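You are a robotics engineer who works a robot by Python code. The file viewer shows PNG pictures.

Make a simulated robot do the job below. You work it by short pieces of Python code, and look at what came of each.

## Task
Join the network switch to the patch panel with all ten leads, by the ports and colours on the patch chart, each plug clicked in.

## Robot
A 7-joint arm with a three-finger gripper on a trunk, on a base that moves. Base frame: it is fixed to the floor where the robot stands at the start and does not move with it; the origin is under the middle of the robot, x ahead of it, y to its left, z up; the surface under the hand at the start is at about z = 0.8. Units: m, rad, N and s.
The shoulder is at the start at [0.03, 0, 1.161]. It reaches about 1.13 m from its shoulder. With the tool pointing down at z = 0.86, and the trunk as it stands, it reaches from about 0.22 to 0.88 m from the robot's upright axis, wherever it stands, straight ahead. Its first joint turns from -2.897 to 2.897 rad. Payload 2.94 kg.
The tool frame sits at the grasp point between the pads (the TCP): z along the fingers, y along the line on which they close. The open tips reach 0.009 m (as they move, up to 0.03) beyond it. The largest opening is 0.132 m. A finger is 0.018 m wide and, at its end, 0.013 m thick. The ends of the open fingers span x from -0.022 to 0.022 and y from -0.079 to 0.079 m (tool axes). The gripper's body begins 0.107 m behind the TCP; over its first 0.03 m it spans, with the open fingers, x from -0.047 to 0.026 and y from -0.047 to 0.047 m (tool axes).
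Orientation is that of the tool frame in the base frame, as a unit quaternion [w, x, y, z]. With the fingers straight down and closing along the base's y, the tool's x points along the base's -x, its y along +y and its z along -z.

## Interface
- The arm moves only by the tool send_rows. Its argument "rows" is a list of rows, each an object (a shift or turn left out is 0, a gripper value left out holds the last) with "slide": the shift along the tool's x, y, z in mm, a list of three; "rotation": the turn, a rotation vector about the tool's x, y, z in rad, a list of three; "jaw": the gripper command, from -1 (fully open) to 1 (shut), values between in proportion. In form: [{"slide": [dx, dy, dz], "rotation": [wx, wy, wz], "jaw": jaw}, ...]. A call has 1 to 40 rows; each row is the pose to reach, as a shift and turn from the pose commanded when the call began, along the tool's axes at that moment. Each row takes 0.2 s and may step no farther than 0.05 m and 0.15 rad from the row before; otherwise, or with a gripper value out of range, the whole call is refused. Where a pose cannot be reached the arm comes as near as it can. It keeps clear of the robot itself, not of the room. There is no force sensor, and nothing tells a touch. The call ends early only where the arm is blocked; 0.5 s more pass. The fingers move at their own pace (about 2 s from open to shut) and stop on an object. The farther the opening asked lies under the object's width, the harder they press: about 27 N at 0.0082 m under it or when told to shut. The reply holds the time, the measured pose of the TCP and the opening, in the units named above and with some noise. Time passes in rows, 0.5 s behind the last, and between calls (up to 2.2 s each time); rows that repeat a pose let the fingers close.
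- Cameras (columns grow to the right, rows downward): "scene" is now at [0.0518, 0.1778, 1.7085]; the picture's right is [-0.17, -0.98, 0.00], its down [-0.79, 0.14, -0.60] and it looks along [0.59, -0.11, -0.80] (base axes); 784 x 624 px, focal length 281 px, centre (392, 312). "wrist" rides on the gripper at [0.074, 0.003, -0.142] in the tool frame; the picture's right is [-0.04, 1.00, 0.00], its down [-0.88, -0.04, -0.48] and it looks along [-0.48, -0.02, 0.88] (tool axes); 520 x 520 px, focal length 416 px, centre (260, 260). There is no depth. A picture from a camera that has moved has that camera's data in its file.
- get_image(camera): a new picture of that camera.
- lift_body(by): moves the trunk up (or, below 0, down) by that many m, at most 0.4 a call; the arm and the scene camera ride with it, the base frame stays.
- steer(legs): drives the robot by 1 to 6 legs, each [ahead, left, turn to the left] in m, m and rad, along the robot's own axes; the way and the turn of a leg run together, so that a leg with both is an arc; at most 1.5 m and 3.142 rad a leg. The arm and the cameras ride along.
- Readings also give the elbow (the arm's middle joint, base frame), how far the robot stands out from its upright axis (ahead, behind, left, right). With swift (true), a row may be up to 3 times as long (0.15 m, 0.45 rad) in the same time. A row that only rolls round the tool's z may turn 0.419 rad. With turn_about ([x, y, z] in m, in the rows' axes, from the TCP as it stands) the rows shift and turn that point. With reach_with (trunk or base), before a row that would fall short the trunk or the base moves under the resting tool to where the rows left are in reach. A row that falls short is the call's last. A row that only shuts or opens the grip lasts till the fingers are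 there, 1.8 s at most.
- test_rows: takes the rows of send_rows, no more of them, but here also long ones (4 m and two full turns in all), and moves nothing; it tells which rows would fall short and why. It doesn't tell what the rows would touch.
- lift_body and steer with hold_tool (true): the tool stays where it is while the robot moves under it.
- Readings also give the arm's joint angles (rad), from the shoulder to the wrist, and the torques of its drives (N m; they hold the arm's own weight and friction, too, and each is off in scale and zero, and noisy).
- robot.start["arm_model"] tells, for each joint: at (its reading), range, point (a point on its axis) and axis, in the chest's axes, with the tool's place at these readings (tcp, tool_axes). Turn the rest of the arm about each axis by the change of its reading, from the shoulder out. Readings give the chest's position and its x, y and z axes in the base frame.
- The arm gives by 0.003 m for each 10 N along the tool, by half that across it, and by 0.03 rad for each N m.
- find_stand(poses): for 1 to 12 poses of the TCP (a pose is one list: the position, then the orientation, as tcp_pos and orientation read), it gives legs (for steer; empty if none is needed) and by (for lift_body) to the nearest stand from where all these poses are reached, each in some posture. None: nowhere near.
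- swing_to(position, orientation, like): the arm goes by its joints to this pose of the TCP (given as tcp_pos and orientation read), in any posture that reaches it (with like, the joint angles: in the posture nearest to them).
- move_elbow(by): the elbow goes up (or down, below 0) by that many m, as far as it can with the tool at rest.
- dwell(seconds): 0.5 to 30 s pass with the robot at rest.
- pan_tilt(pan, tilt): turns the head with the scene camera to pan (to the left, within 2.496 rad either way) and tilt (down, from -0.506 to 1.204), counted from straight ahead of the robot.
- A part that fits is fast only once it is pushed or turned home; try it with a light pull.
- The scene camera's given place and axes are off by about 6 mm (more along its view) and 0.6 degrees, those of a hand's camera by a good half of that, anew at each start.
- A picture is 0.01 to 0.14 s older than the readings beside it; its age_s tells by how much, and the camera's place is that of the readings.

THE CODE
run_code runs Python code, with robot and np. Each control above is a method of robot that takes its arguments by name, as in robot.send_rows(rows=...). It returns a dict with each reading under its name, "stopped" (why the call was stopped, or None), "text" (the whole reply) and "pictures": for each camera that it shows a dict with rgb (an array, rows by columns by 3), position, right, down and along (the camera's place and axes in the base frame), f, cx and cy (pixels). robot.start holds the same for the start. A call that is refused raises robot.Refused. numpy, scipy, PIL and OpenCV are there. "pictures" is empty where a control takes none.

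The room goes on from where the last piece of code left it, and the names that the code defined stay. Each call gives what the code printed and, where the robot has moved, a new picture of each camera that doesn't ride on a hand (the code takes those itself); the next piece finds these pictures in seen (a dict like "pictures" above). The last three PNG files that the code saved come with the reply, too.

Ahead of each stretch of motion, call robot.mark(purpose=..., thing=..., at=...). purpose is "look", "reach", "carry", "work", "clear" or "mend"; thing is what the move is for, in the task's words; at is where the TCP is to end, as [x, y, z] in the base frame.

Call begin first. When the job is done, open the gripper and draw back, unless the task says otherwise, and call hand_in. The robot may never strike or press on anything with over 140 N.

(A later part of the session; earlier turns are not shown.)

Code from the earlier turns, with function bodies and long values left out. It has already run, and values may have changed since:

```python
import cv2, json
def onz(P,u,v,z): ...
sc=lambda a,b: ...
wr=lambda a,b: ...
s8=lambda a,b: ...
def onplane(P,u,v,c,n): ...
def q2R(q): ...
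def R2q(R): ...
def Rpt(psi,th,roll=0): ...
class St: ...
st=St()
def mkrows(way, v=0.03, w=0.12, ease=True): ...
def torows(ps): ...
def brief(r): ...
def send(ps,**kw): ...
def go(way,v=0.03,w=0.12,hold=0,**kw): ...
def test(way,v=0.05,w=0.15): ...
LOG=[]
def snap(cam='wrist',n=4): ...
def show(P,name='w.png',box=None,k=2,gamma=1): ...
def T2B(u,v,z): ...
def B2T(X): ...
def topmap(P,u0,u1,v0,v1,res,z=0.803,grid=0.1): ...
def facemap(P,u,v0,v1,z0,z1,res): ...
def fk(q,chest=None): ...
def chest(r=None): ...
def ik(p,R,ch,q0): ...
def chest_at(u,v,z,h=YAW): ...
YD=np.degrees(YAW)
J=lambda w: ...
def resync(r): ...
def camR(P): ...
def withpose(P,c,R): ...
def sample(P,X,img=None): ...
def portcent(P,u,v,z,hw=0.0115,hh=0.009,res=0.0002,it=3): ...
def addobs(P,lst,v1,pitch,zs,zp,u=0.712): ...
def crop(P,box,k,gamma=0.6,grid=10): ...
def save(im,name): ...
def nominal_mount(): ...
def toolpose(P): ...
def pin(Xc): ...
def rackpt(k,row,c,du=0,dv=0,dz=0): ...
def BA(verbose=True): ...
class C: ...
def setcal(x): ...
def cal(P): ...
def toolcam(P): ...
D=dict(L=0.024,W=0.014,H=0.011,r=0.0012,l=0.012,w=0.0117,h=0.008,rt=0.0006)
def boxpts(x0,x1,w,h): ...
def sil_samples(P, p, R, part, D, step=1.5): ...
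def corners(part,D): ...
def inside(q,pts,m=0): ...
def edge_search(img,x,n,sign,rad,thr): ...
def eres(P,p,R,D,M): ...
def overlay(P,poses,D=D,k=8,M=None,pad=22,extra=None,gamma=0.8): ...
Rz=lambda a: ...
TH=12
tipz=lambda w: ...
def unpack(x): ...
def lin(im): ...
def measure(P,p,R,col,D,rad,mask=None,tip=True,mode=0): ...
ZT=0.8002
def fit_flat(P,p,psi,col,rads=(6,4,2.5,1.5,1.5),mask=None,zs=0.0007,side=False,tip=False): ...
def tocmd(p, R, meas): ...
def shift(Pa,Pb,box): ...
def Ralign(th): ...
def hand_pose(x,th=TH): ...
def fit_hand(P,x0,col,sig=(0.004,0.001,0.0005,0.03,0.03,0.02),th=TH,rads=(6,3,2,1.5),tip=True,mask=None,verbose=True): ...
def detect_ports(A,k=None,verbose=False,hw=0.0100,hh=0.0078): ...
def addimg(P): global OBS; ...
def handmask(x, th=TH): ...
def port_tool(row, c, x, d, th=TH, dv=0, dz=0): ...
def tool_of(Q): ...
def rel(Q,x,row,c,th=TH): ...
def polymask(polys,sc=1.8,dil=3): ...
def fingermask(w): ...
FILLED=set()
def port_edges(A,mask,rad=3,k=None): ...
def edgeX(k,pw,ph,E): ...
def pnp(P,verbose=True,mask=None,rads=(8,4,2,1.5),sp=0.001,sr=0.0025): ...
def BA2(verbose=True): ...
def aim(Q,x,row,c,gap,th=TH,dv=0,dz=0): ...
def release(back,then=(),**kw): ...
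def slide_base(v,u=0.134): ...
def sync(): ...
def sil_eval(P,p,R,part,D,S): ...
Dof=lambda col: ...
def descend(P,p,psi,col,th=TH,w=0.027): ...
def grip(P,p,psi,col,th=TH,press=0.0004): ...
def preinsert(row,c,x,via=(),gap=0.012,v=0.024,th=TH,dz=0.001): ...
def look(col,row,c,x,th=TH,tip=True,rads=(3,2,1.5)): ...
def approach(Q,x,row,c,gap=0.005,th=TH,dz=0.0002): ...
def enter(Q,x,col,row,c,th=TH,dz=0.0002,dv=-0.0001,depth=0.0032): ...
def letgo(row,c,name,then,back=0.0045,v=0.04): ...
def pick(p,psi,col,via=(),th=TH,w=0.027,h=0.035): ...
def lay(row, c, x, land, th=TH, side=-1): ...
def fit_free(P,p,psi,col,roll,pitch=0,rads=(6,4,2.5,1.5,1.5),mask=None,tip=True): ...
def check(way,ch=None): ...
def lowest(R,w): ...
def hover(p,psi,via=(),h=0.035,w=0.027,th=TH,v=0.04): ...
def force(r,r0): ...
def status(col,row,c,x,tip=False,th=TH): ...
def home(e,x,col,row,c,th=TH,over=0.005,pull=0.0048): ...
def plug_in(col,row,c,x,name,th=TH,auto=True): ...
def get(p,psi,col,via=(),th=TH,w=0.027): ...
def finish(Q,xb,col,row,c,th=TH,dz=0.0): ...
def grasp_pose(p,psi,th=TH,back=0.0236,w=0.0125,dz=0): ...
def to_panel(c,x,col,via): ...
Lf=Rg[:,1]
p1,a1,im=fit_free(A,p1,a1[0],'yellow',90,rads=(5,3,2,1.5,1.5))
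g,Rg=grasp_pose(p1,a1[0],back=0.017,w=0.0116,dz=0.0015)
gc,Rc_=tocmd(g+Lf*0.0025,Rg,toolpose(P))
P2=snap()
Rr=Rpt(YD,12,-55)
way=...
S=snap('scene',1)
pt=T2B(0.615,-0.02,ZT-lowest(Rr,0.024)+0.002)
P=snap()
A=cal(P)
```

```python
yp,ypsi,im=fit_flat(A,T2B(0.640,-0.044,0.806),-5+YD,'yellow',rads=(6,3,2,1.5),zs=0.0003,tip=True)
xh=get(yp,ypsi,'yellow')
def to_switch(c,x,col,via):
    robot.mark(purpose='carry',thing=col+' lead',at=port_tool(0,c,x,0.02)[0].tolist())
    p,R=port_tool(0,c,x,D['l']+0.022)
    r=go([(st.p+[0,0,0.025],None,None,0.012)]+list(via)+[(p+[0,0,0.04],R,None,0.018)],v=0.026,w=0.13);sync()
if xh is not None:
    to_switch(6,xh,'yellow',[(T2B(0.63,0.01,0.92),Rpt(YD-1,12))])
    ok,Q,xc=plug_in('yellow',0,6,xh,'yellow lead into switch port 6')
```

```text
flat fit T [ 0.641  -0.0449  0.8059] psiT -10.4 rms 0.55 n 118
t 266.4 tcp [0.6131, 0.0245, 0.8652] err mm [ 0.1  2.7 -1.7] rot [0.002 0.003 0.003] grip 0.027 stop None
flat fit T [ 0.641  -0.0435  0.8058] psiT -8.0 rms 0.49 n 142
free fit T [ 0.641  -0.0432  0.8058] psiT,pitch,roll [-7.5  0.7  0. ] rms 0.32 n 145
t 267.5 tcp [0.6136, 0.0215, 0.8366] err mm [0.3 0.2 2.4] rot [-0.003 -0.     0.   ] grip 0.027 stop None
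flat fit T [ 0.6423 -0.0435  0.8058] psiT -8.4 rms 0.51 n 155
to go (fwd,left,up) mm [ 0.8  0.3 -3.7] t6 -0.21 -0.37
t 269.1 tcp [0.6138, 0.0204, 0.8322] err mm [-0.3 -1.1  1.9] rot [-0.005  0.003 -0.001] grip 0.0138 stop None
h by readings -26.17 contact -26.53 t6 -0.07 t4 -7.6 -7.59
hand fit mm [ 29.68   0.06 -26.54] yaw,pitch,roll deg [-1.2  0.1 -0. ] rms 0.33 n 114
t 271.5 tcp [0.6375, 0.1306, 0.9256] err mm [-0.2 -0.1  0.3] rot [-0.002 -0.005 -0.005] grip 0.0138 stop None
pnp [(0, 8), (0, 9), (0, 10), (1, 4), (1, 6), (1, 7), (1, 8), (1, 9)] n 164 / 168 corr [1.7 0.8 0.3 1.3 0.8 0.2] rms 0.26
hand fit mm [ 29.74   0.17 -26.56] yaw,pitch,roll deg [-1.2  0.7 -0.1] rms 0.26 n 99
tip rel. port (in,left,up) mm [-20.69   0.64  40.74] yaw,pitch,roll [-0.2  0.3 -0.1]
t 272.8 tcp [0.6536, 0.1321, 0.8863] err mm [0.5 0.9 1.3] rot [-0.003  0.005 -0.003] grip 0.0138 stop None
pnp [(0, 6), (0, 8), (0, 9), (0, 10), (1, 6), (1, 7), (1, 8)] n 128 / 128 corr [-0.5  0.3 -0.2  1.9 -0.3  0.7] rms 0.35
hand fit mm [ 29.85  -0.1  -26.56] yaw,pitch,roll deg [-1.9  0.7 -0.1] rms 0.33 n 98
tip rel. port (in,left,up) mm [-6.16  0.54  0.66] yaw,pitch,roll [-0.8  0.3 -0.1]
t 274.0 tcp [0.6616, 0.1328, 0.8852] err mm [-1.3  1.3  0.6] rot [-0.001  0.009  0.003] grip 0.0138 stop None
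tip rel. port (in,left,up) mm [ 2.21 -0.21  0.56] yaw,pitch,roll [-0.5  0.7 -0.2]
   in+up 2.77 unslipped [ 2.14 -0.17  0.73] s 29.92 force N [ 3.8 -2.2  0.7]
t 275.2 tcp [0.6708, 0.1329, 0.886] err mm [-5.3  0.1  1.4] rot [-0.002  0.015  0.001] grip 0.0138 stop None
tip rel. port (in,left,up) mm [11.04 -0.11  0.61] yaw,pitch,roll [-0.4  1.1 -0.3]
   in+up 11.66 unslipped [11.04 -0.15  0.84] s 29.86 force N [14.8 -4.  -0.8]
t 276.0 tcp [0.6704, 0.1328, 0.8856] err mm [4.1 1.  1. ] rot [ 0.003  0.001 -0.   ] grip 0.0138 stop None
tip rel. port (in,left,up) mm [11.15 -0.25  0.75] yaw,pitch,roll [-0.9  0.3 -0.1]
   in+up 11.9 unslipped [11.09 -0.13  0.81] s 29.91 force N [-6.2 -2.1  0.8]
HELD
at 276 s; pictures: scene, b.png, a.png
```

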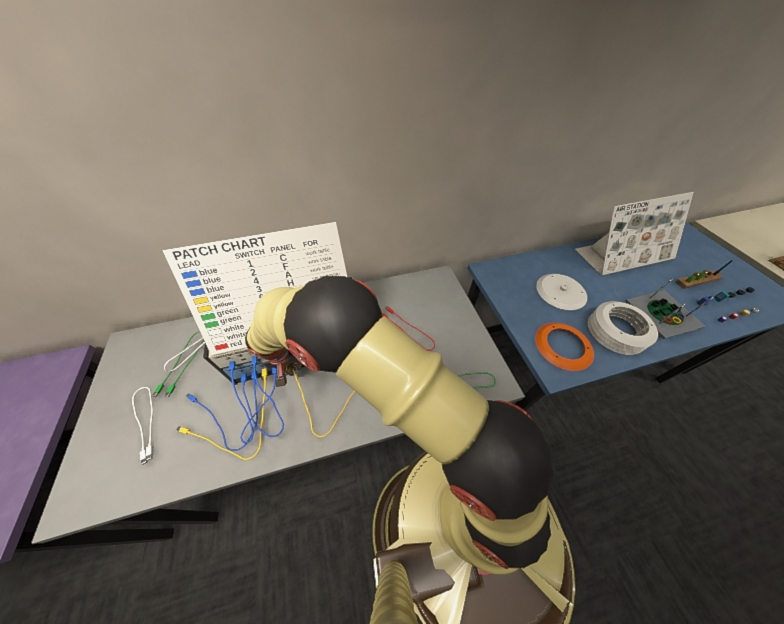

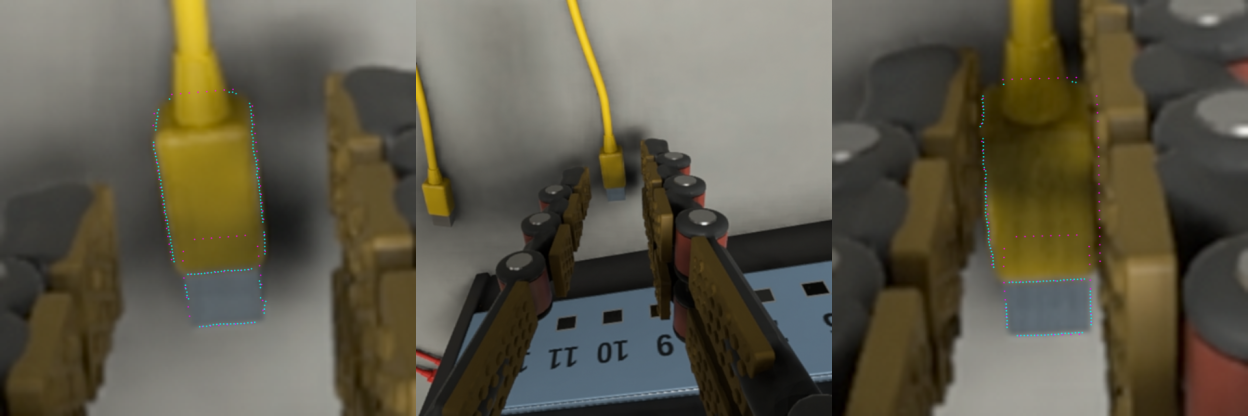

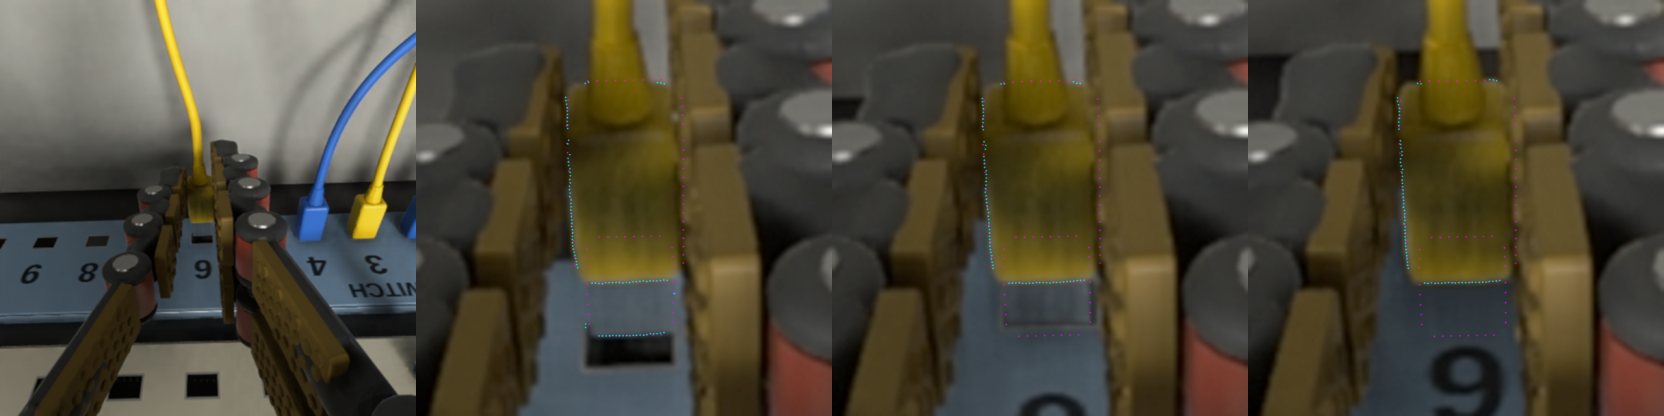

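```python
r=letgo(0,6,'yellow lead in switch port 6',[(T2B(0.64,0.05,0.955),None,J(0.027)),(T2B(0.605,-0.10,0.94),Rpt(-28,12))],back=0.0035)
def blob(P,col,near,rad=0.03):
    # find a plug of this colour on the table near a point; returns front centre and heading
    A=cal(P);res=0.0005;nT=B2T(near);im=topmap(A,nT[0]-0.07,nT[0]+0.07,nT[1]-0.07,nT[1]+0.07,res,z=0.808,grid=0).astype(float)
    R_,G_,B_=im[...,0],im[...,1],im[...,2]
    m={'yellow':(R_>120)&(G_>95)&(B_<0.45*R_),'blue':(B_>R_+30)&(B_>1.25*G_),'green':(G_>R_+25)&(G_>B_+20),'red':(R_>G_*1.9)&(R_>B_*1.9)&(R_>90),'white':(im.min(-1)>np.median(im[im.sum(-1)>0].min(-1))+28)}[col]
    b=cv2.morphologyEx(m.astype(np.uint8),cv2.MORPH_OPEN,cv2.getStructuringElement(cv2.MORPH_ELLIPSE,(21,21)))
    n,lab,stt,cen=cv2.connectedComponentsWithStats(b)
    if n<2: print('no blob');return None
    i=1+np.argmin(np.linalg.norm(cen[1:]-140,axis=1));yy,xx=np.nonzero(lab==i);c=np.array([xx.mean(),yy.mean()])
    y2,x2=np.nonzero(m);d=np.c_[x2,y2]-c;dd=np.linalg.norm(d,axis=1);tail=d[(dd>38)&(dd<56)].mean(0);f=-tail/np.linalg.norm(tail)
    psi=np.degrees(np.arctan2(-f[0],-f[1]));q=c+f*0.0115/res
    return T2B(nT[0]+0.07-q[1]*res,nT[1]+0.07-q[0]*res,0.806),psi+YD
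P=snap();b=blob(P,'yellow',T2B(0.625,-0.16,0.8));print(B2T(b[0]),b[1]-YD)
yp,ypsi,im=fit_flat(cal(P),*b,'yellow',rads=(6,3,2,1.5),zs=0.0003,tip=True)
save(np.hstack([im,cv2.resize(P['rgb'],(640,640))]),'a.png')
```

```text
t 277.5 tcp [0.6704, 0.1316, 0.8857] err mm [ 0.6 -0.6  1.1] rot [ 0.002 -0.001 -0.   ] grip 0.02 stop None
t 280.1 tcp [0.6137, -0.0416, 0.9411] err mm [ 1.7 -2.5  1.1] rot [-0.004  0.006  0.   ] grip 0.0268 stop None
[ 0.6341278  -0.16827971  0.806     ] -48.91527145624221
flat fit T [ 0.6343 -0.1676  0.806 ] psiT -48.0 rms 0.46 n 75
at 280 s; pictures: scene, a.png
```

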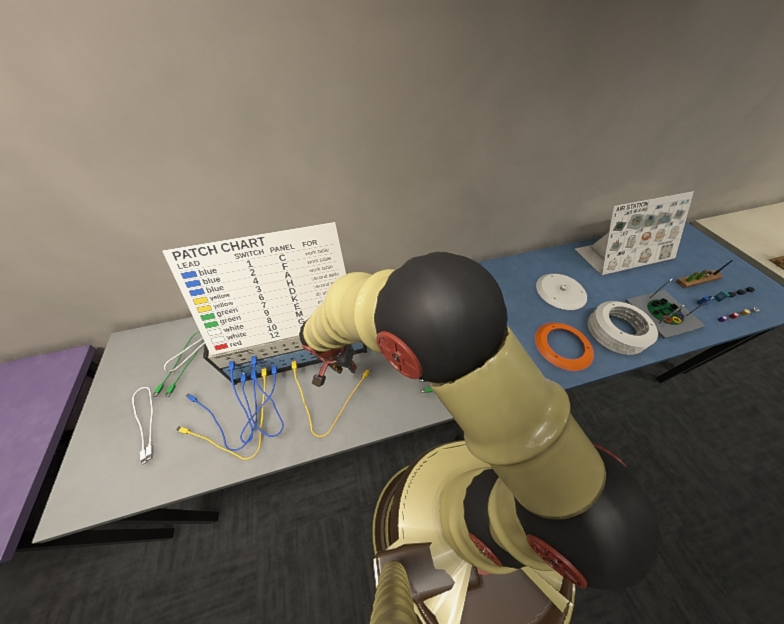

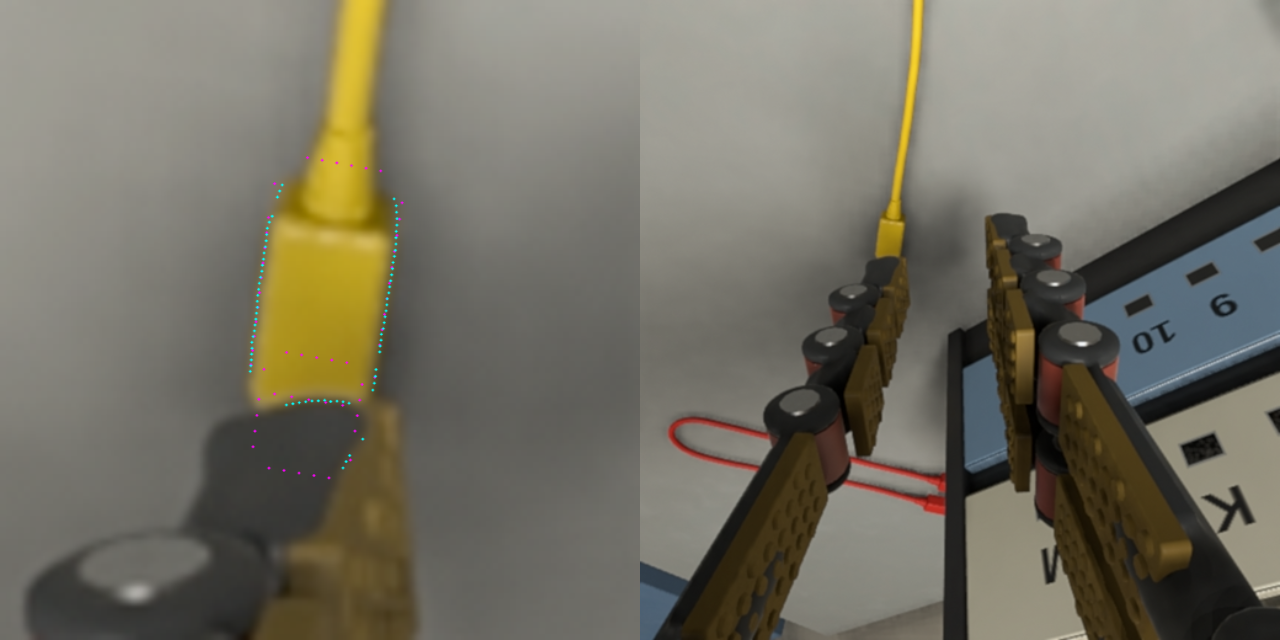

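```python
xh=get(yp+Rz(np.radians(ypsi))[:,0]*0.002,ypsi,'yellow')
if xh is not None:
    to_panel(4,xh,'yellow',[(T2B(0.615,-0.09,0.95),Rpt(-25,12)),(T2B(0.63,0.04,1.02),Rpt(-3,12))])
    P=snap();show(P,'a.png',k=1.6)
```

```text
t 281.3 tcp [0.6285, -0.0837, 0.8665] err mm [ 0.9  1.3 -0.4] rot [ 0.    -0.003  0.002] grip 0.0268 stop None
flat fit T [ 0.6366 -0.1693  0.8059] psiT -48.2 rms 0.26 n 126
free fit T [ 0.6365 -0.1691  0.8059] psiT,pitch,roll [-48.2   2.2  -0. ] rms 0.24 n 126
t 282.4 tcp [0.6269, -0.085, 0.8343] err mm [-1.8  0.2 -0.2] rot [-0.001 -0.    -0.004] grip 0.0268 stop None
flat fit T [ 0.6359 -0.1692  0.8058] psiT -48.5 rms 0.38 n 149
to go (fwd,left,up) mm [ 0.9  0.4 -2.7] t6 -0.04 0.01
t 283.9 tcp [0.6294, -0.0842, 0.8326] err mm [-0.3  1.3  1.1] rot [ 0.003 -0.003 -0.002] grip 0.0142 stop None
h by readings -26.03 contact -26.53 t6 0.2 t4 -6.95 -7.45
hand fit mm [ 29.71  -0.09 -26.54] yaw,pitch,roll deg [-1.3  0.1  0. ] rms 0.33 n 99
t 287.6 tcp [0.6363, 0.194, 1.0053] err mm [ 2.7 -0.7 -0. ] rot [ 0.006  0.003 -0.002] grip 0.0142 stop None
at 288 s; pictures: scene, b.png, a.png
```

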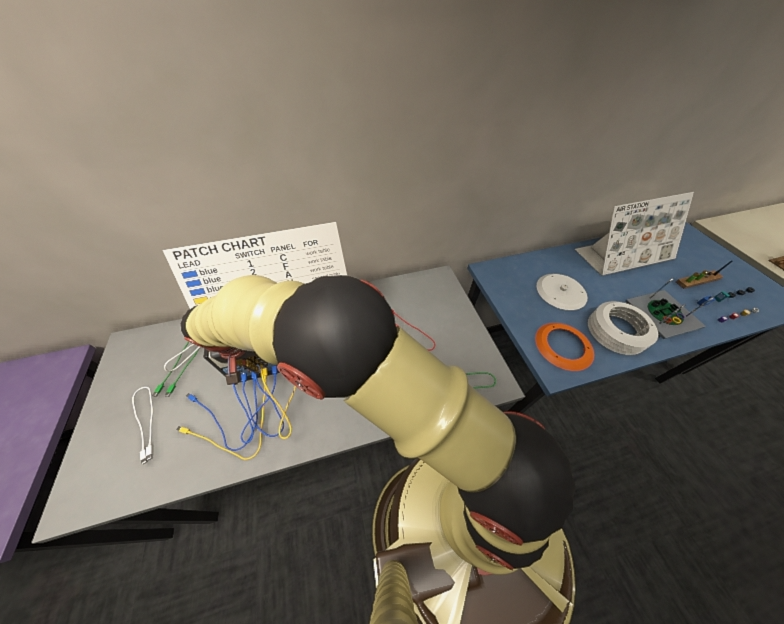

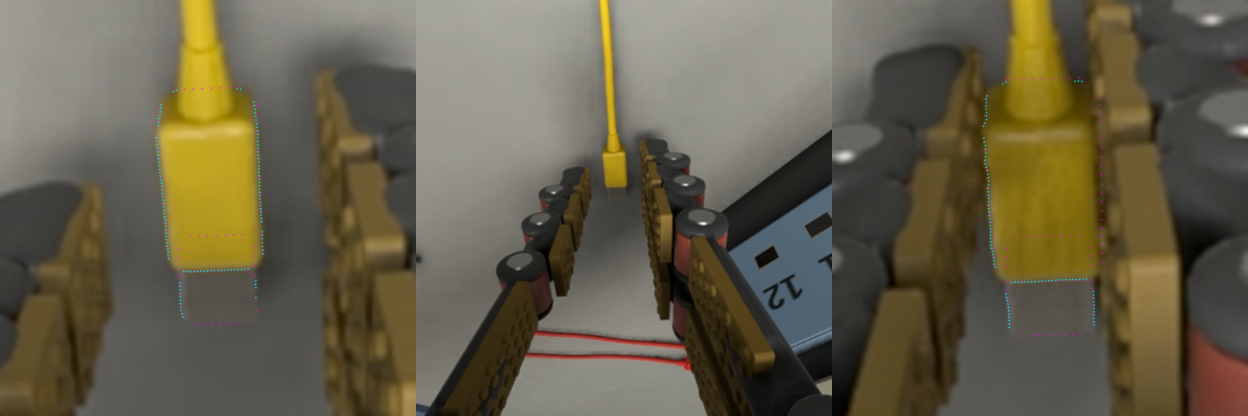

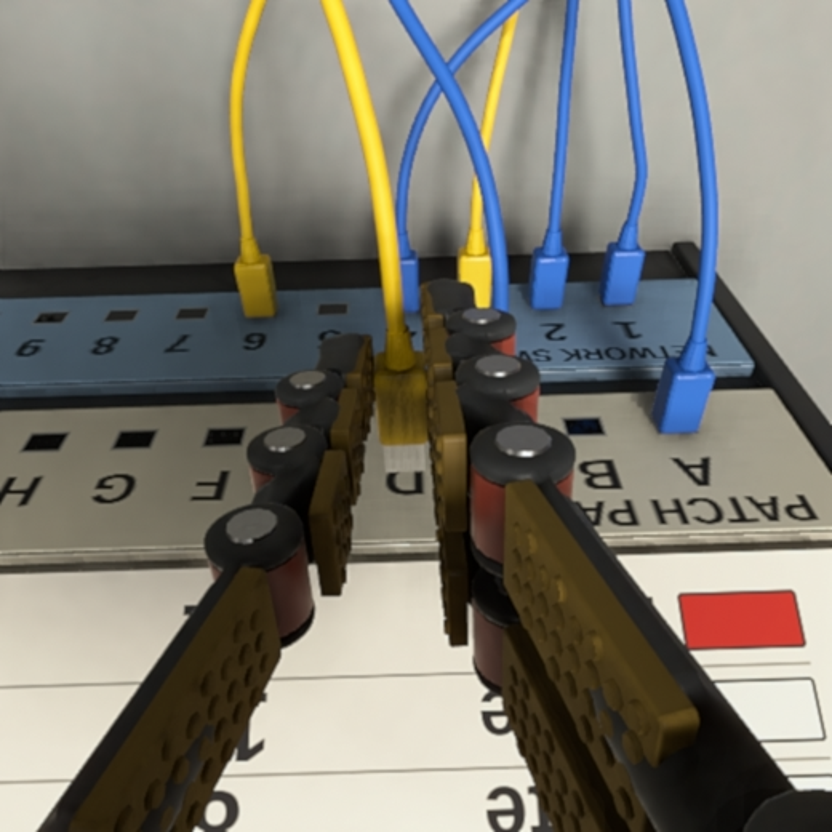

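```python
ok,Q,xc=plug_in('yellow',1,4,xh,'yellow lead into panel port D')
```

```text
pnp [(0, 5), (0, 7), (0, 8), (0, 9), (1, 2), (1, 6), (1, 7), (1, 8)] n 217 / 217 corr [-0.6  1.2 -0.3 -0.9  1.   0.5] rms 0.23
hand fit mm [ 29.46   0.03 -26.55] yaw,pitch,roll deg [-1.5 -0.3 -0.1] rms 0.26 n 114
tip rel. port (in,left,up) mm [-18.73   0.98  35.04] yaw,pitch,roll [-0.2 -0.2  0.2]
t 288.9 tcp [0.6476, 0.1947, 0.9718] err mm [-2.6  0.5  1.1] rot [-0.002 -0.002  0.003] grip 0.0142 stop None
pnp [(0, 5), (0, 7), (0, 8), (0, 9), (1, 2), (1, 4), (1, 6), (1, 7), (1, 8)] n 190 / 190 corr [0.9 0.7 0.2 1.8 1.3 1.6] rms 0.21
hand fit mm [ 29.72  -0.35 -26.55] yaw,pitch,roll deg [-2.3  0.3 -0. ] rms 0.39 n 108
tip rel. port (in,left,up) mm [-6.57 -0.21  0.94] yaw,pitch,roll [-0.5  0.6  0. ]
t 290.0 tcp [0.6551, 0.195, 0.9708] err mm [-5.2 -0.3  0.7] rot [-0.001  0.001  0.005] grip 0.0142 stop None
tip rel. port (in,left,up) mm [ 1.35 -0.01  0.9 ] yaw,pitch,roll [-0.3  0.9  0.1]
   in+up 2.24 unslipped [ 1.68 -0.05  1.1 ] s 29.39 force N [ 2.6 -0.1  0.5]
at 290 s; pictures: scene, a.png
```

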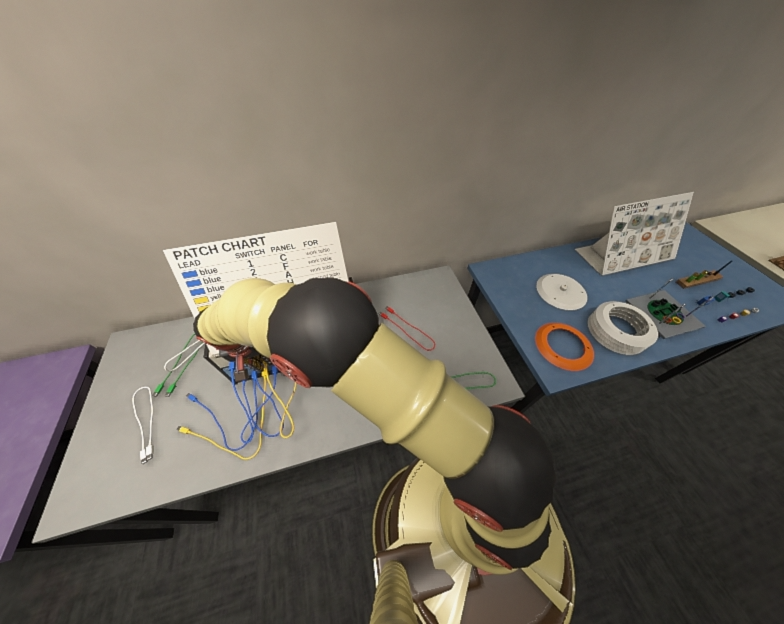

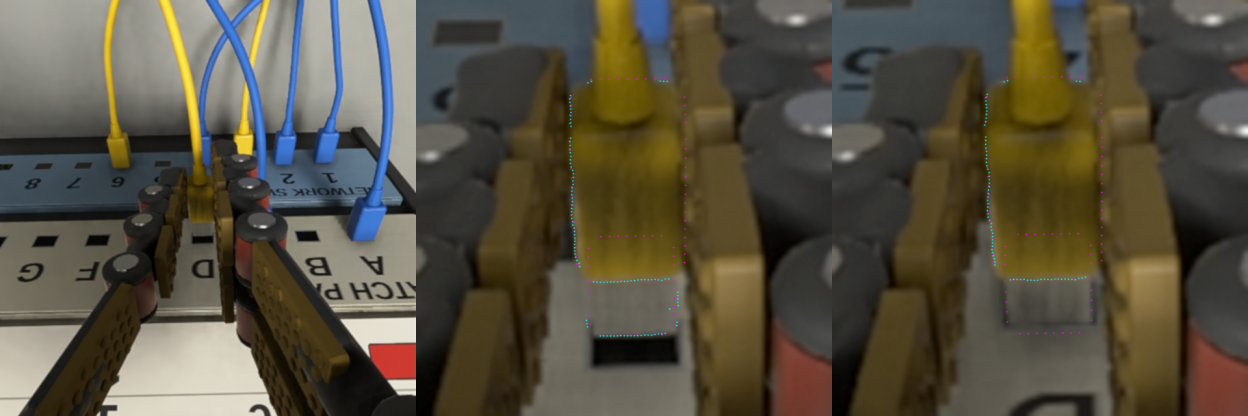

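```python
P,Q,xc,e,ic=status('yellow',1,4,C.xb)
if e[0]+e[2]>0.0017:
    ok,im=home(P['e_fix'],C.xb,'yellow',1,4);save(cv2.resize(np.hstack([ic,im]),None,fx=0.65,fy=0.65,interpolation=cv2.INTER_AREA),'a.png')
```

```text
tip rel. port (in,left,up) mm [ 1.35 -0.13  0.87] yaw,pitch,roll [-0.5  1.   0.1]
   in+up 2.21 unslipped [ 1.68 -0.05  1.09] s 29.38 force N [ 2.6 -0.1  0.5]
t 291.2 tcp [0.666, 0.1965, 0.972] err mm [-8.  -0.1  1.9] rot [-0.003  0.01   0.005] grip 0.0142 stop None
tip rel. port (in,left,up) mm [10.99 -0.16  0.67] yaw,pitch,roll [-0.6  1.6  0. ]
   in+up 11.67 unslipped [11.38 -0.05  1.  ] s 29.34 force N [15.6 -1.5 -2.1]
t 292.0 tcp [0.6656, 0.1964, 0.9715] err mm [1.3 0.7 1.4] rot [ 0.004 -0.003  0.004] grip 0.0142 stop None
tip rel. port (in,left,up) mm [11.   -0.12  0.76] yaw,pitch,roll [-0.6  0.7  0.2]
   in+up 11.76 unslipped [11.37 -0.03  0.92] s 29.35 force N [-5.8 -2.   2.2]
HELD
at 292 s; pictures: scene, a.png
```

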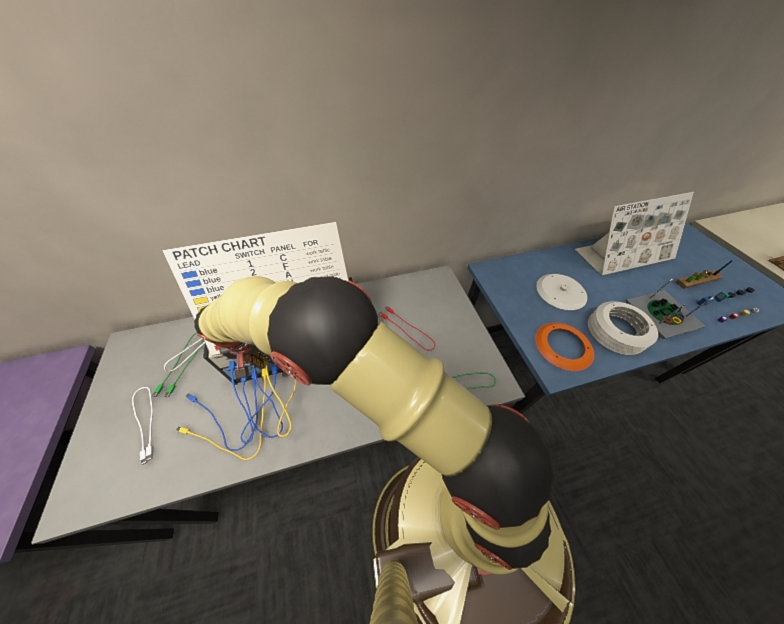

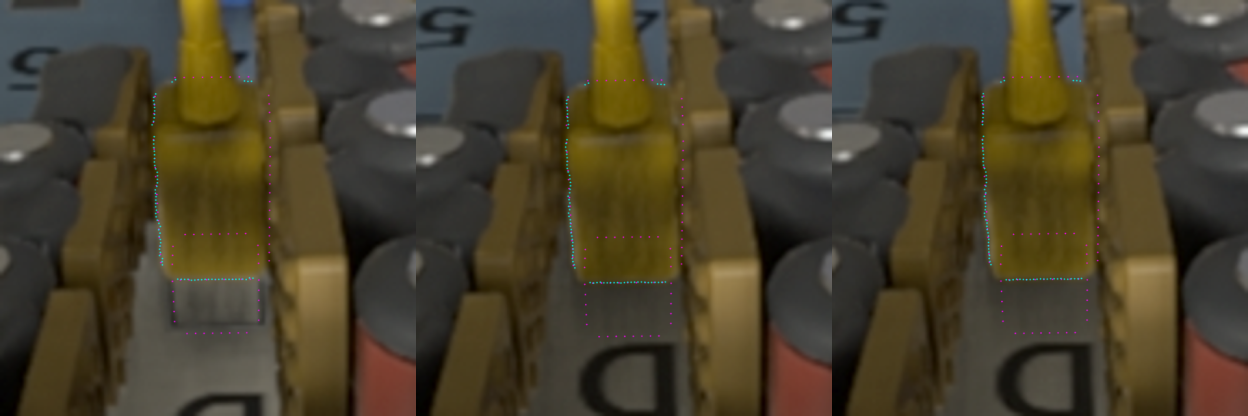

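```python
Sold=[p for p in LOG if p['cam']=='scene' and abs(p['r']['t']-240.4)<0.2][-1]
ga=onz(Sold,422.5,390.6,0.808);gb=onz(Sold,421.5,380,0.808);print(B2T(ga),B2T(gb))
r=letgo(1,4,'yellow lead in panel port D',[(T2B(0.645,0.115,1.03),None,J(0.027)),(T2B(0.60,0.0,1.04),Rpt(20,12))],back=0.003)
robot.mark(purpose='reach',thing='green lead',at=ga.tolist())
gT=B2T(ga)
r=go([(T2B(0.55,-0.22,1.0),Rpt(55,12)),(T2B(gT[0]-0.003,gT[1]-0.035,0.90),Rpt(83+YD,12))],v=0.042,w=0.14);sync()
P=snap();b=blob(P,'green',ga);print(B2T(b[0]),b[1]-YD)
gp,gpsi,im=fit_flat(cal(P),*b,'green',rads=(6,3,2,1.5),zs=0.0003,tip=True)
save(np.hstack([im,cv2.resize(P['rgb'],(640,640))]),'a.png')
```

```text
[ 0.51757567 -0.33009651  0.808     ] [ 0.55379107 -0.33931168  0.808     ]
t 293.5 tcp [0.664, 0.1959, 0.9734] err mm [-3.3 -0.1  3.3] rot [ 0.    -0.003 -0.001] grip 0.0202 stop None
t 296.0 tcp [0.5927, 0.0576, 1.0442] err mm [-4.3 -2.3  4.2] rot [-0.004 -0.001  0.002] grip 0.0268 stop None
t 298.6 tcp [0.5484, -0.3104, 0.899] err mm [-0.1  1.5 -1. ] rot [ 0.003 -0.004  0.002] grip 0.0268 stop None
[ 0.51557116 -0.33731787  0.806     ] 79.91848636119764
flat fit T [ 0.5159 -0.3349  0.8059] psiT 80.3 rms 0.43 n 137
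at 299 s; pictures: scene, a.png
```

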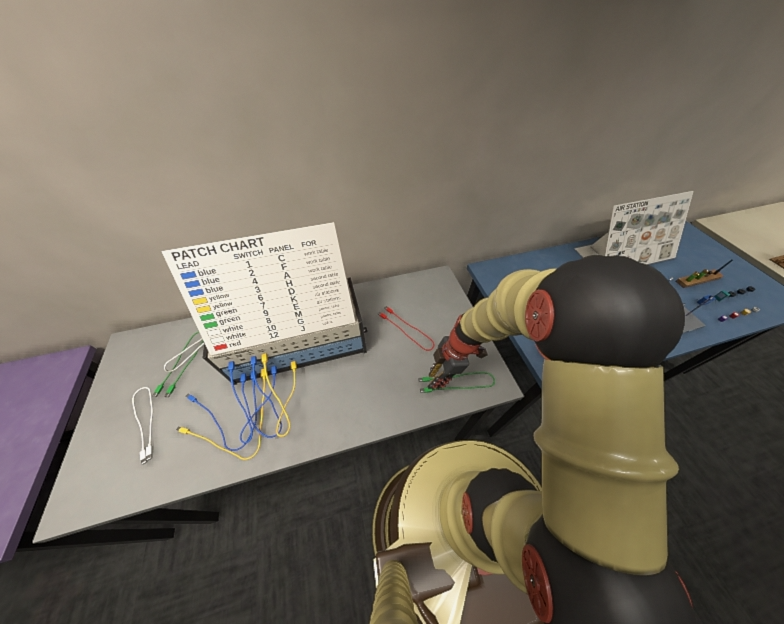

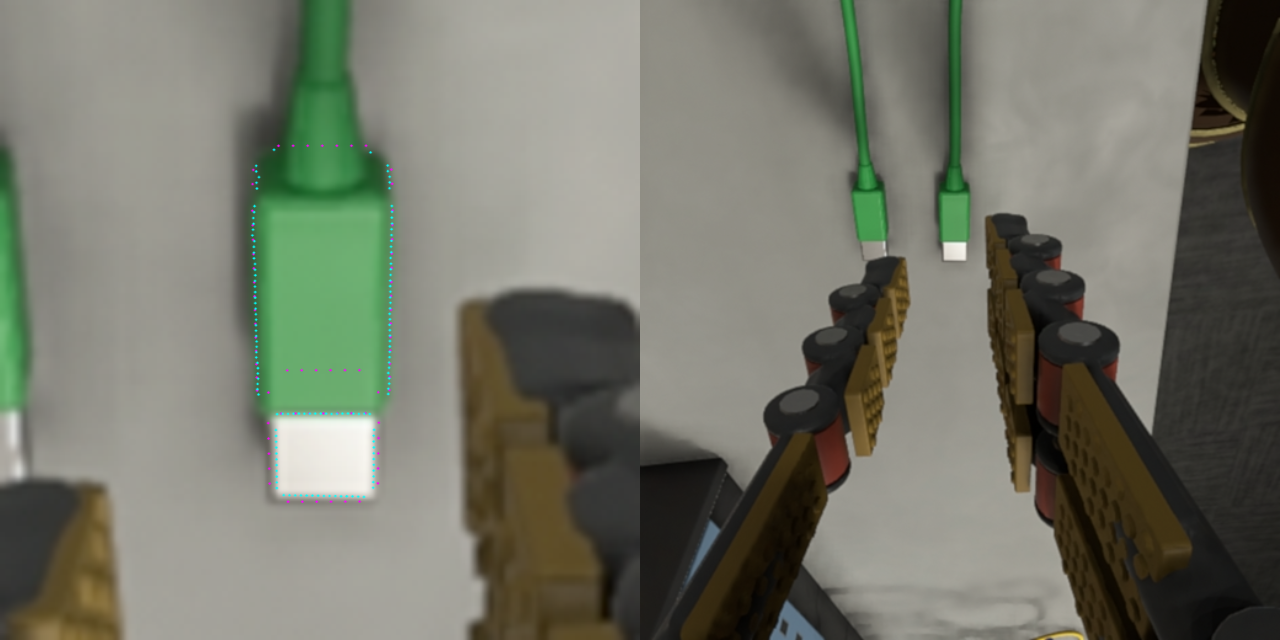

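```python
import inspect
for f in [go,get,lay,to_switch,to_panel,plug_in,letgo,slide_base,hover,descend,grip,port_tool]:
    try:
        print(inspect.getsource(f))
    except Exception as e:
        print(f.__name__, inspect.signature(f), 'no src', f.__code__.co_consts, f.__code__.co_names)
print(gp,gpsi, FILLED)
print({k:v for k,v in vars(C).items() if not k.startswith('__')}.keys())
```

```text
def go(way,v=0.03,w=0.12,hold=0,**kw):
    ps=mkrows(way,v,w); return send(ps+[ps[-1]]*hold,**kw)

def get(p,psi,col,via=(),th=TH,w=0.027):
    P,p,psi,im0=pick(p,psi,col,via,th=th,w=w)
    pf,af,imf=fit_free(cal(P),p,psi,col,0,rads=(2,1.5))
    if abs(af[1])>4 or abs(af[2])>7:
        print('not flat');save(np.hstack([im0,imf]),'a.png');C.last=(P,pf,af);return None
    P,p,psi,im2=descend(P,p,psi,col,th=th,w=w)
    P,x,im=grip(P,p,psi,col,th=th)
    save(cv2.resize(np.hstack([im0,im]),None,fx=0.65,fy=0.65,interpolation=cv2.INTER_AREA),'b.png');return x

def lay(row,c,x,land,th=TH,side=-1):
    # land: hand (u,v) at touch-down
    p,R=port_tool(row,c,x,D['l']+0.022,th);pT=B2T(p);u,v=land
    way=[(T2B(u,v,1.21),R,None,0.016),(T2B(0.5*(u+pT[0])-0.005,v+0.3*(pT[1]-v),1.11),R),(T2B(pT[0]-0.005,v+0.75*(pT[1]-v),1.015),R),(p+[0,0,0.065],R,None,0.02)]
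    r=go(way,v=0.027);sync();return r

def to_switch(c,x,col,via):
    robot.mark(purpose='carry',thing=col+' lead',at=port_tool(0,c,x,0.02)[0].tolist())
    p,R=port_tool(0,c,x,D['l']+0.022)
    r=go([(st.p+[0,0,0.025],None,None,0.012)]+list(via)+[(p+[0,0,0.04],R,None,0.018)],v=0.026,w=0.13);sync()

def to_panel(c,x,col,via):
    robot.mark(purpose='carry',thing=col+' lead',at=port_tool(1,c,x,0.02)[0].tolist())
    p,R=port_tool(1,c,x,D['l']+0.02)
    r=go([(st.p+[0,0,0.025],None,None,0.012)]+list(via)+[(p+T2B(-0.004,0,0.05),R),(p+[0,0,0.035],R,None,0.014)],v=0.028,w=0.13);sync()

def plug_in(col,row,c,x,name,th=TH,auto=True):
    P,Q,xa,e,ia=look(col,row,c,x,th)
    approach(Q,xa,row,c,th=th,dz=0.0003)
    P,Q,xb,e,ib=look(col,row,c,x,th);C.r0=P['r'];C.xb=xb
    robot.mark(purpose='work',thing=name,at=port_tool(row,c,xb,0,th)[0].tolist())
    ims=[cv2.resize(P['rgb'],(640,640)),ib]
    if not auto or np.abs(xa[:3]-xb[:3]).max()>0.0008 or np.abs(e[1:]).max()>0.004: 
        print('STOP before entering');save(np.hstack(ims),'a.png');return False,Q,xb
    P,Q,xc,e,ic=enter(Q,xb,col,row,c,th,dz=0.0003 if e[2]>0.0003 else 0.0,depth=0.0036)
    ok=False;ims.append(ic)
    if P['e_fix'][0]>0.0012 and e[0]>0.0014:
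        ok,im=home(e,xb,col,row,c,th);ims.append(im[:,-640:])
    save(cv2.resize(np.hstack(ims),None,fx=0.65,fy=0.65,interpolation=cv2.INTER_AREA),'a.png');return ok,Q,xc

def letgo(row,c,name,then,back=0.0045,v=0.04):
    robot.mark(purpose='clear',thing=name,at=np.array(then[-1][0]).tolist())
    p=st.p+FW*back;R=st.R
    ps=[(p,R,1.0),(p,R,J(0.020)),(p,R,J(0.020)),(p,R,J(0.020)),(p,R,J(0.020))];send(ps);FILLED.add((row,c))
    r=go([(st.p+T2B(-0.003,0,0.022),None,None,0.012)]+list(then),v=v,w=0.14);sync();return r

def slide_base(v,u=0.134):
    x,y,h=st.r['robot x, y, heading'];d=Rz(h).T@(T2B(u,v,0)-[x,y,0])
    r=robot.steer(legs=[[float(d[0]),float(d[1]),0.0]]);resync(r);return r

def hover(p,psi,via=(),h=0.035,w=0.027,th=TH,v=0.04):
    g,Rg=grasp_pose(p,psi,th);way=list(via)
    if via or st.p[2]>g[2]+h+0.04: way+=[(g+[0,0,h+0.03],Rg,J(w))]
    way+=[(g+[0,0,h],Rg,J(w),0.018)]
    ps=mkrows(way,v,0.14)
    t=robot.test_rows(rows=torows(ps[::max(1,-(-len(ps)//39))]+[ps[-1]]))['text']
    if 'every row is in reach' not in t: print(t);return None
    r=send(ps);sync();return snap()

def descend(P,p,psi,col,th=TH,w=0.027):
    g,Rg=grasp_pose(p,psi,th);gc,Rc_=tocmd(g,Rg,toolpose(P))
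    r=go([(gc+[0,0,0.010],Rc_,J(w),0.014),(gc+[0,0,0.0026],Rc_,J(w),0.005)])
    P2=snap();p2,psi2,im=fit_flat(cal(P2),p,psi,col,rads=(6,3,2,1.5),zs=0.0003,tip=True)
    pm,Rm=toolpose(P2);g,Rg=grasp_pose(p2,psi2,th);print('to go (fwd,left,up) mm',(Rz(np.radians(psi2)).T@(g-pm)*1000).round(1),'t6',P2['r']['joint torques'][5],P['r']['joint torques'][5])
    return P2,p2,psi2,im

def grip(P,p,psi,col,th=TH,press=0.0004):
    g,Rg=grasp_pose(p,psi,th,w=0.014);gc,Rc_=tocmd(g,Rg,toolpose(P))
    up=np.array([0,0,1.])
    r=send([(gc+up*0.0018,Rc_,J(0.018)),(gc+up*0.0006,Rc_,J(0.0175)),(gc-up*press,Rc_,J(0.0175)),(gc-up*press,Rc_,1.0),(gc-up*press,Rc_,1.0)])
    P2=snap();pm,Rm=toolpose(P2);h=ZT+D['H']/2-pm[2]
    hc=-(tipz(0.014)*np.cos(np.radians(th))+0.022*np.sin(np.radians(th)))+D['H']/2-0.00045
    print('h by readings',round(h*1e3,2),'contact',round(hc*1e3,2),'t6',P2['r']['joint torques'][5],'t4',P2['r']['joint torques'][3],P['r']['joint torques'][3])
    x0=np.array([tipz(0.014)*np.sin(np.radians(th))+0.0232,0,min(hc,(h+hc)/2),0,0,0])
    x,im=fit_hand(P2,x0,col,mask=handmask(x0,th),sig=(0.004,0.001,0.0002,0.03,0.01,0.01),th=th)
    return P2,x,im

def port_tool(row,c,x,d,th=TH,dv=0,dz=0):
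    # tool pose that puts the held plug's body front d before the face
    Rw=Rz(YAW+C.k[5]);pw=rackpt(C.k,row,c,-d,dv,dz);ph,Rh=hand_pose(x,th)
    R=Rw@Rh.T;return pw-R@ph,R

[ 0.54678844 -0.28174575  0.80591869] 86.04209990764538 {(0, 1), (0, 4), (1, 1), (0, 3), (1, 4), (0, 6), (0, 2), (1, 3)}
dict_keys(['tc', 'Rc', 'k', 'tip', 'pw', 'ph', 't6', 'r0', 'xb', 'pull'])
at 299 s; pictures: none, as the robot has not moved
```

```python
S=snap('scene');W=snap()
save(cv2.resize(S['rgb'],None,fx=1.6,fy=1.6,interpolation=cv2.INTER_CUBIC),'a.png');save(W['rgb'],'b.png')
print(W['r']['text'])
```

```text
Traceback (most recent call last):
  File "code94", line 3, in <module>
    print(W['r']['text'])
          ~~~~~~^^^^^^^^
KeyError: 'text'
at 299 s; pictures: a.png, b.png
```

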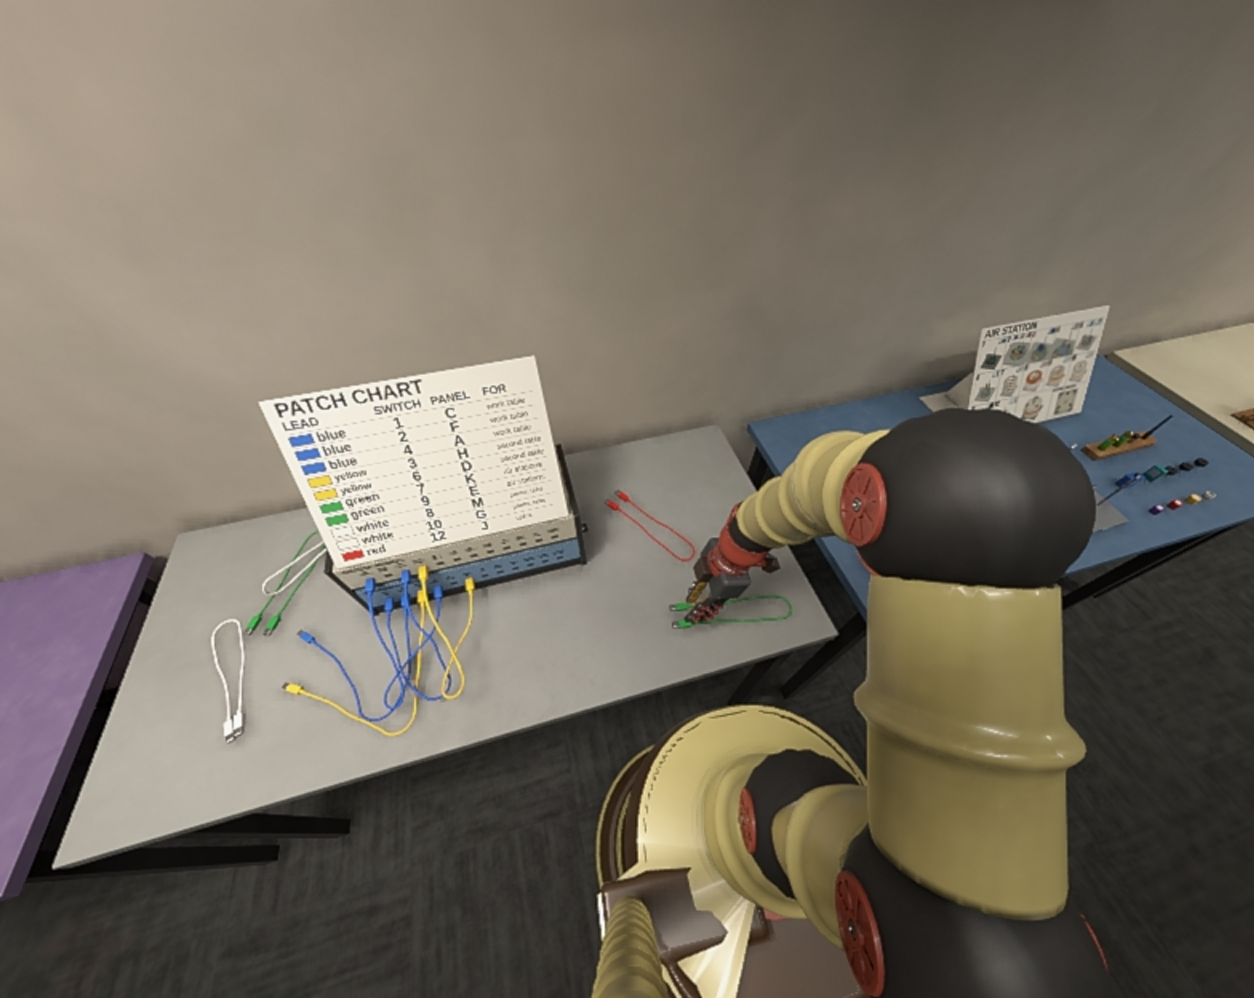

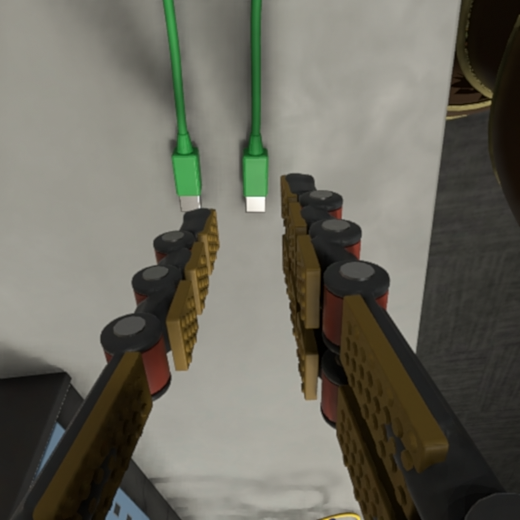

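```python
xh=get(gp,gpsi,'green');print(xh)
```

```text
t 300.2 tcp [0.5468, -0.31, 0.8651] err mm [ 2.   1.  -1.8] rot [0.    0.004 0.001] grip 0.0268 stop None
flat fit T [ 0.5168 -0.3346  0.8059] psiT 79.9 rms 0.44 n 148
free fit T [ 0.5167 -0.335   0.806 ] psiT,pitch,roll [79.8  3.9 -1.3] rms 0.29 n 143
t 301.3 tcp [0.5432, -0.3094, 0.8337] err mm [-1.6  1.2 -0.5] rot [-0.     0.002 -0.001] grip 0.0268 stop None
flat fit T [ 0.5154 -0.3344  0.8058] psiT 79.3 rms 0.32 n 163
to go (fwd,left,up) mm [-1.3 -0.2 -1.3] t6 0.23 0.3
t 303.0 tcp [0.5444, -0.3086, 0.8333] err mm [-0.6  3.3  0.6] rot [ 0.004  0.001 -0.007] grip 0.0139 stop None
h by readings -26.83 contact -26.53 t6 -0.19 t4 -7.07 -5.36
hand fit mm [ 28.98  -0.08 -26.68] yaw,pitch,roll deg [-0.9  0.1 -0.1] rms 0.22 n 116
[ 0.02898315 -0.00008231 -0.0266793  -0.01639469  0.0008917  -0.00113208]
at 303 s; pictures: scene, b.png
```

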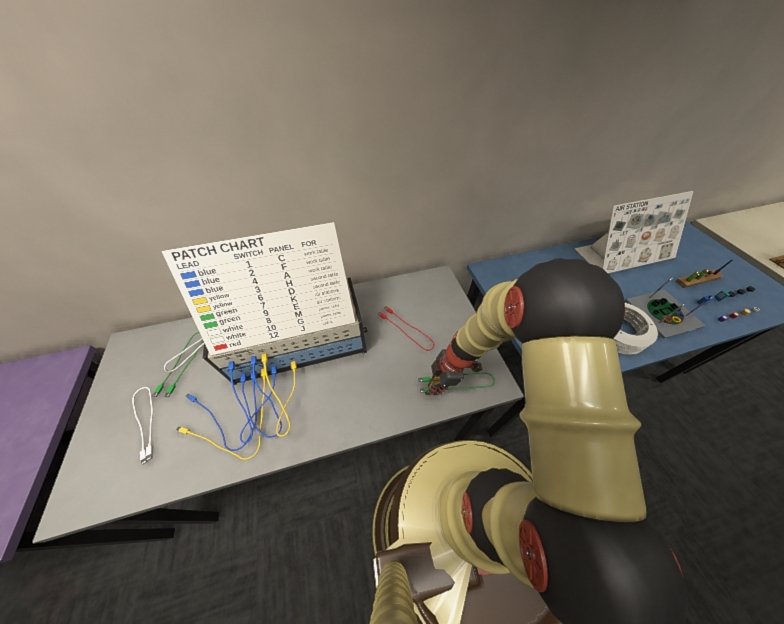

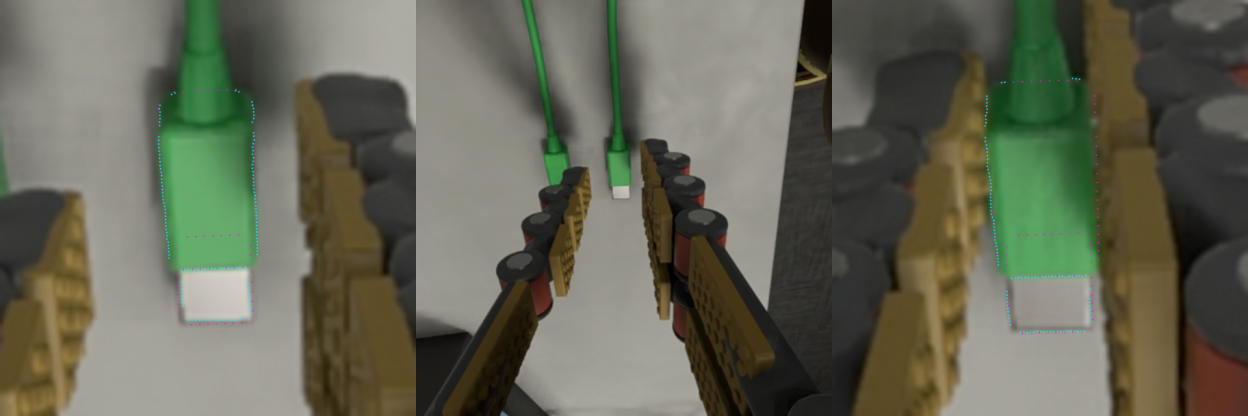

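```python
R0=port_tool(0,7,xh,0.03)[1]
way=[(st.p+[0,0,0.025],None,None,0.012),(T2B(0.545,-0.365,0.95),Rpt(YD+68,TH)),(T2B(0.60,-0.355,1.10),Rpt(YD+38,TH)),(T2B(0.64,-0.33,1.24),Rpt(YD+8,TH)),(T2B(0.67,-0.27,1.285),R0),(T2B(0.72,-0.16,1.285),R0,None,0.022),(T2B(0.735,-0.125,1.275),R0,None,0.014)]
test(way);check(way+[(T2B(0.735,-0.125,1.21),R0,None),(port_tool(0,7,xh,0.03)[0],R0,None)])
```

```text
every row is in reach
[ 0.51 -0.36  0.84] [ 0.22 -0.17  1.15  1.8   0.52  0.43 -2.18] 0.0 0.0 elbow [ 0.33 -0.36  1.48] wrist [ 0.5  -0.42  1.11]
[ 0.51 -0.36  0.86] [ 0.22 -0.18  1.12  1.82  0.5   0.45 -2.16] 0.0 0.0 elbow [ 0.32 -0.36  1.49] wrist [ 0.5  -0.42  1.12]
[ 0.54 -0.36  0.93] [ 0.2  -0.24  0.98  1.88  0.4   0.56 -1.88] 0.0 0.0 elbow [ 0.28 -0.35  1.52] wrist [ 0.52 -0.42  1.19]
[ 0.56 -0.36  1.  ] [ 0.16 -0.3   0.85  1.89  0.33  0.66 -1.53] 0.0 0.0 elbow [ 0.25 -0.33  1.55] wrist [ 0.53 -0.41  1.26]
[ 0.59 -0.36  1.08] [ 0.12 -0.33  0.74  1.86  0.25  0.77 -1.13] 0.0 0.0 elbow [ 0.21 -0.32  1.57] wrist [ 0.55 -0.39  1.34]
[ 0.61 -0.35  1.15] [ 0.05 -0.35  0.64  1.8   0.16  0.89 -0.72] 0.0 0.0 elbow [ 0.19 -0.31  1.58] wrist [ 0.56 -0.37  1.41]
[ 0.64 -0.33  1.23] [-0.02 -0.33  0.55  1.7   0.06  1.02 -0.3 ] 0.0 0.0 elbow [ 0.18 -0.31  1.59] wrist [ 0.58 -0.34  1.49]
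[ 0.66 -0.28  1.28] [-0.16 -0.26  0.49  1.57 -0.    1.13  0.02] 0.0 0.0 elbow [ 0.2  -0.31  1.59] wrist [ 0.61 -0.28  1.54]
[ 0.68 -0.25  1.28] [-0.22 -0.22  0.47  1.52 -0.02  1.15  0.11] 0.0 0.0 elbow [ 0.21 -0.3   1.59] wrist [ 0.62 -0.25  1.55]
[ 0.69 -0.23  1.28] [-0.26 -0.19  0.47  1.5  -0.03  1.15  0.16] 0.0 0.0 elbow [ 0.22 -0.3   1.59] wrist [ 0.63 -0.24  1.55]
[ 0.7  -0.21  1.28] [-0.3  -0.15  0.46  1.47 -0.04  1.16  0.2 ] 0.0 0.0 elbow [ 0.23 -0.3   1.59] wrist [ 0.64 -0.22  1.55]
[ 0.7  -0.19  1.28] [-0.33 -0.12  0.46  1.43 -0.05  1.16  0.23] 0.0 0.0 elbow [ 0.25 -0.29  1.59] wrist [ 0.65 -0.2   1.55]
[ 0.71 -0.17  1.28] [-0.37 -0.08  0.45  1.4  -0.06  1.17  0.27] 0.0 0.0 elbow [ 0.26 -0.28  1.59] wrist [ 0.66 -0.18  1.55]
[ 0.72 -0.16  1.28] [-0.39 -0.05  0.44  1.37 -0.06  1.18  0.3 ] 0.0 0.0 elbow [ 0.27 -0.28  1.58] wrist [ 0.67 -0.16  1.55]
[ 0.73 -0.14  1.28] [-0.41 -0.03  0.44  1.35 -0.07  1.18  0.32] 0.0 0.0 elbow [ 0.28 -0.27  1.58] wrist [ 0.67 -0.14  1.54]
[ 0.73 -0.13  1.28] [-0.43 -0.01  0.44  1.33 -0.07  1.18  0.34] 0.0 0.0 elbow [ 0.29 -0.27  1.58] wrist [ 0.68 -0.13  1.54]
[ 0.74 -0.12  1.24] [-0.44 -0.    0.48  1.37 -0.07  1.1   0.36] 0.0 0.0 elbow [ 0.29 -0.26  1.57] wrist [ 0.68 -0.13  1.5 ]
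[ 0.72 -0.1   1.16] [-0.49 -0.01  0.56  1.44 -0.09  0.95  0.42] 0.0 0.0 elbow [ 0.3  -0.25  1.56] wrist [ 0.67 -0.1   1.43]
[ 0.71 -0.07  1.09] [-0.56  0.02  0.64  1.49 -0.12  0.81  0.52] 0.0 0.0 elbow [ 0.32 -0.23  1.54] wrist [ 0.65 -0.07  1.36]
[ 0.69 -0.03  1.02] [-0.63  0.07  0.71  1.5  -0.16  0.69  0.63] 0.0 0.0 elbow [ 0.34 -0.21  1.52] wrist [ 0.63 -0.03  1.29]
[0.67 0.   0.96] [-0.7   0.15  0.78  1.47 -0.21  0.58  0.76] 0.0 0.0 elbow [ 0.36 -0.18  1.49] wrist [ 0.61 -0.    1.22]
[0.65 0.03 0.89] [-0.77  0.25  0.84  1.41 -0.27  0.49  0.89] 0.0 0.0 elbow [ 0.38 -0.14  1.45] wrist [0.6  0.03 1.15]
at 303 s; pictures: scene
```

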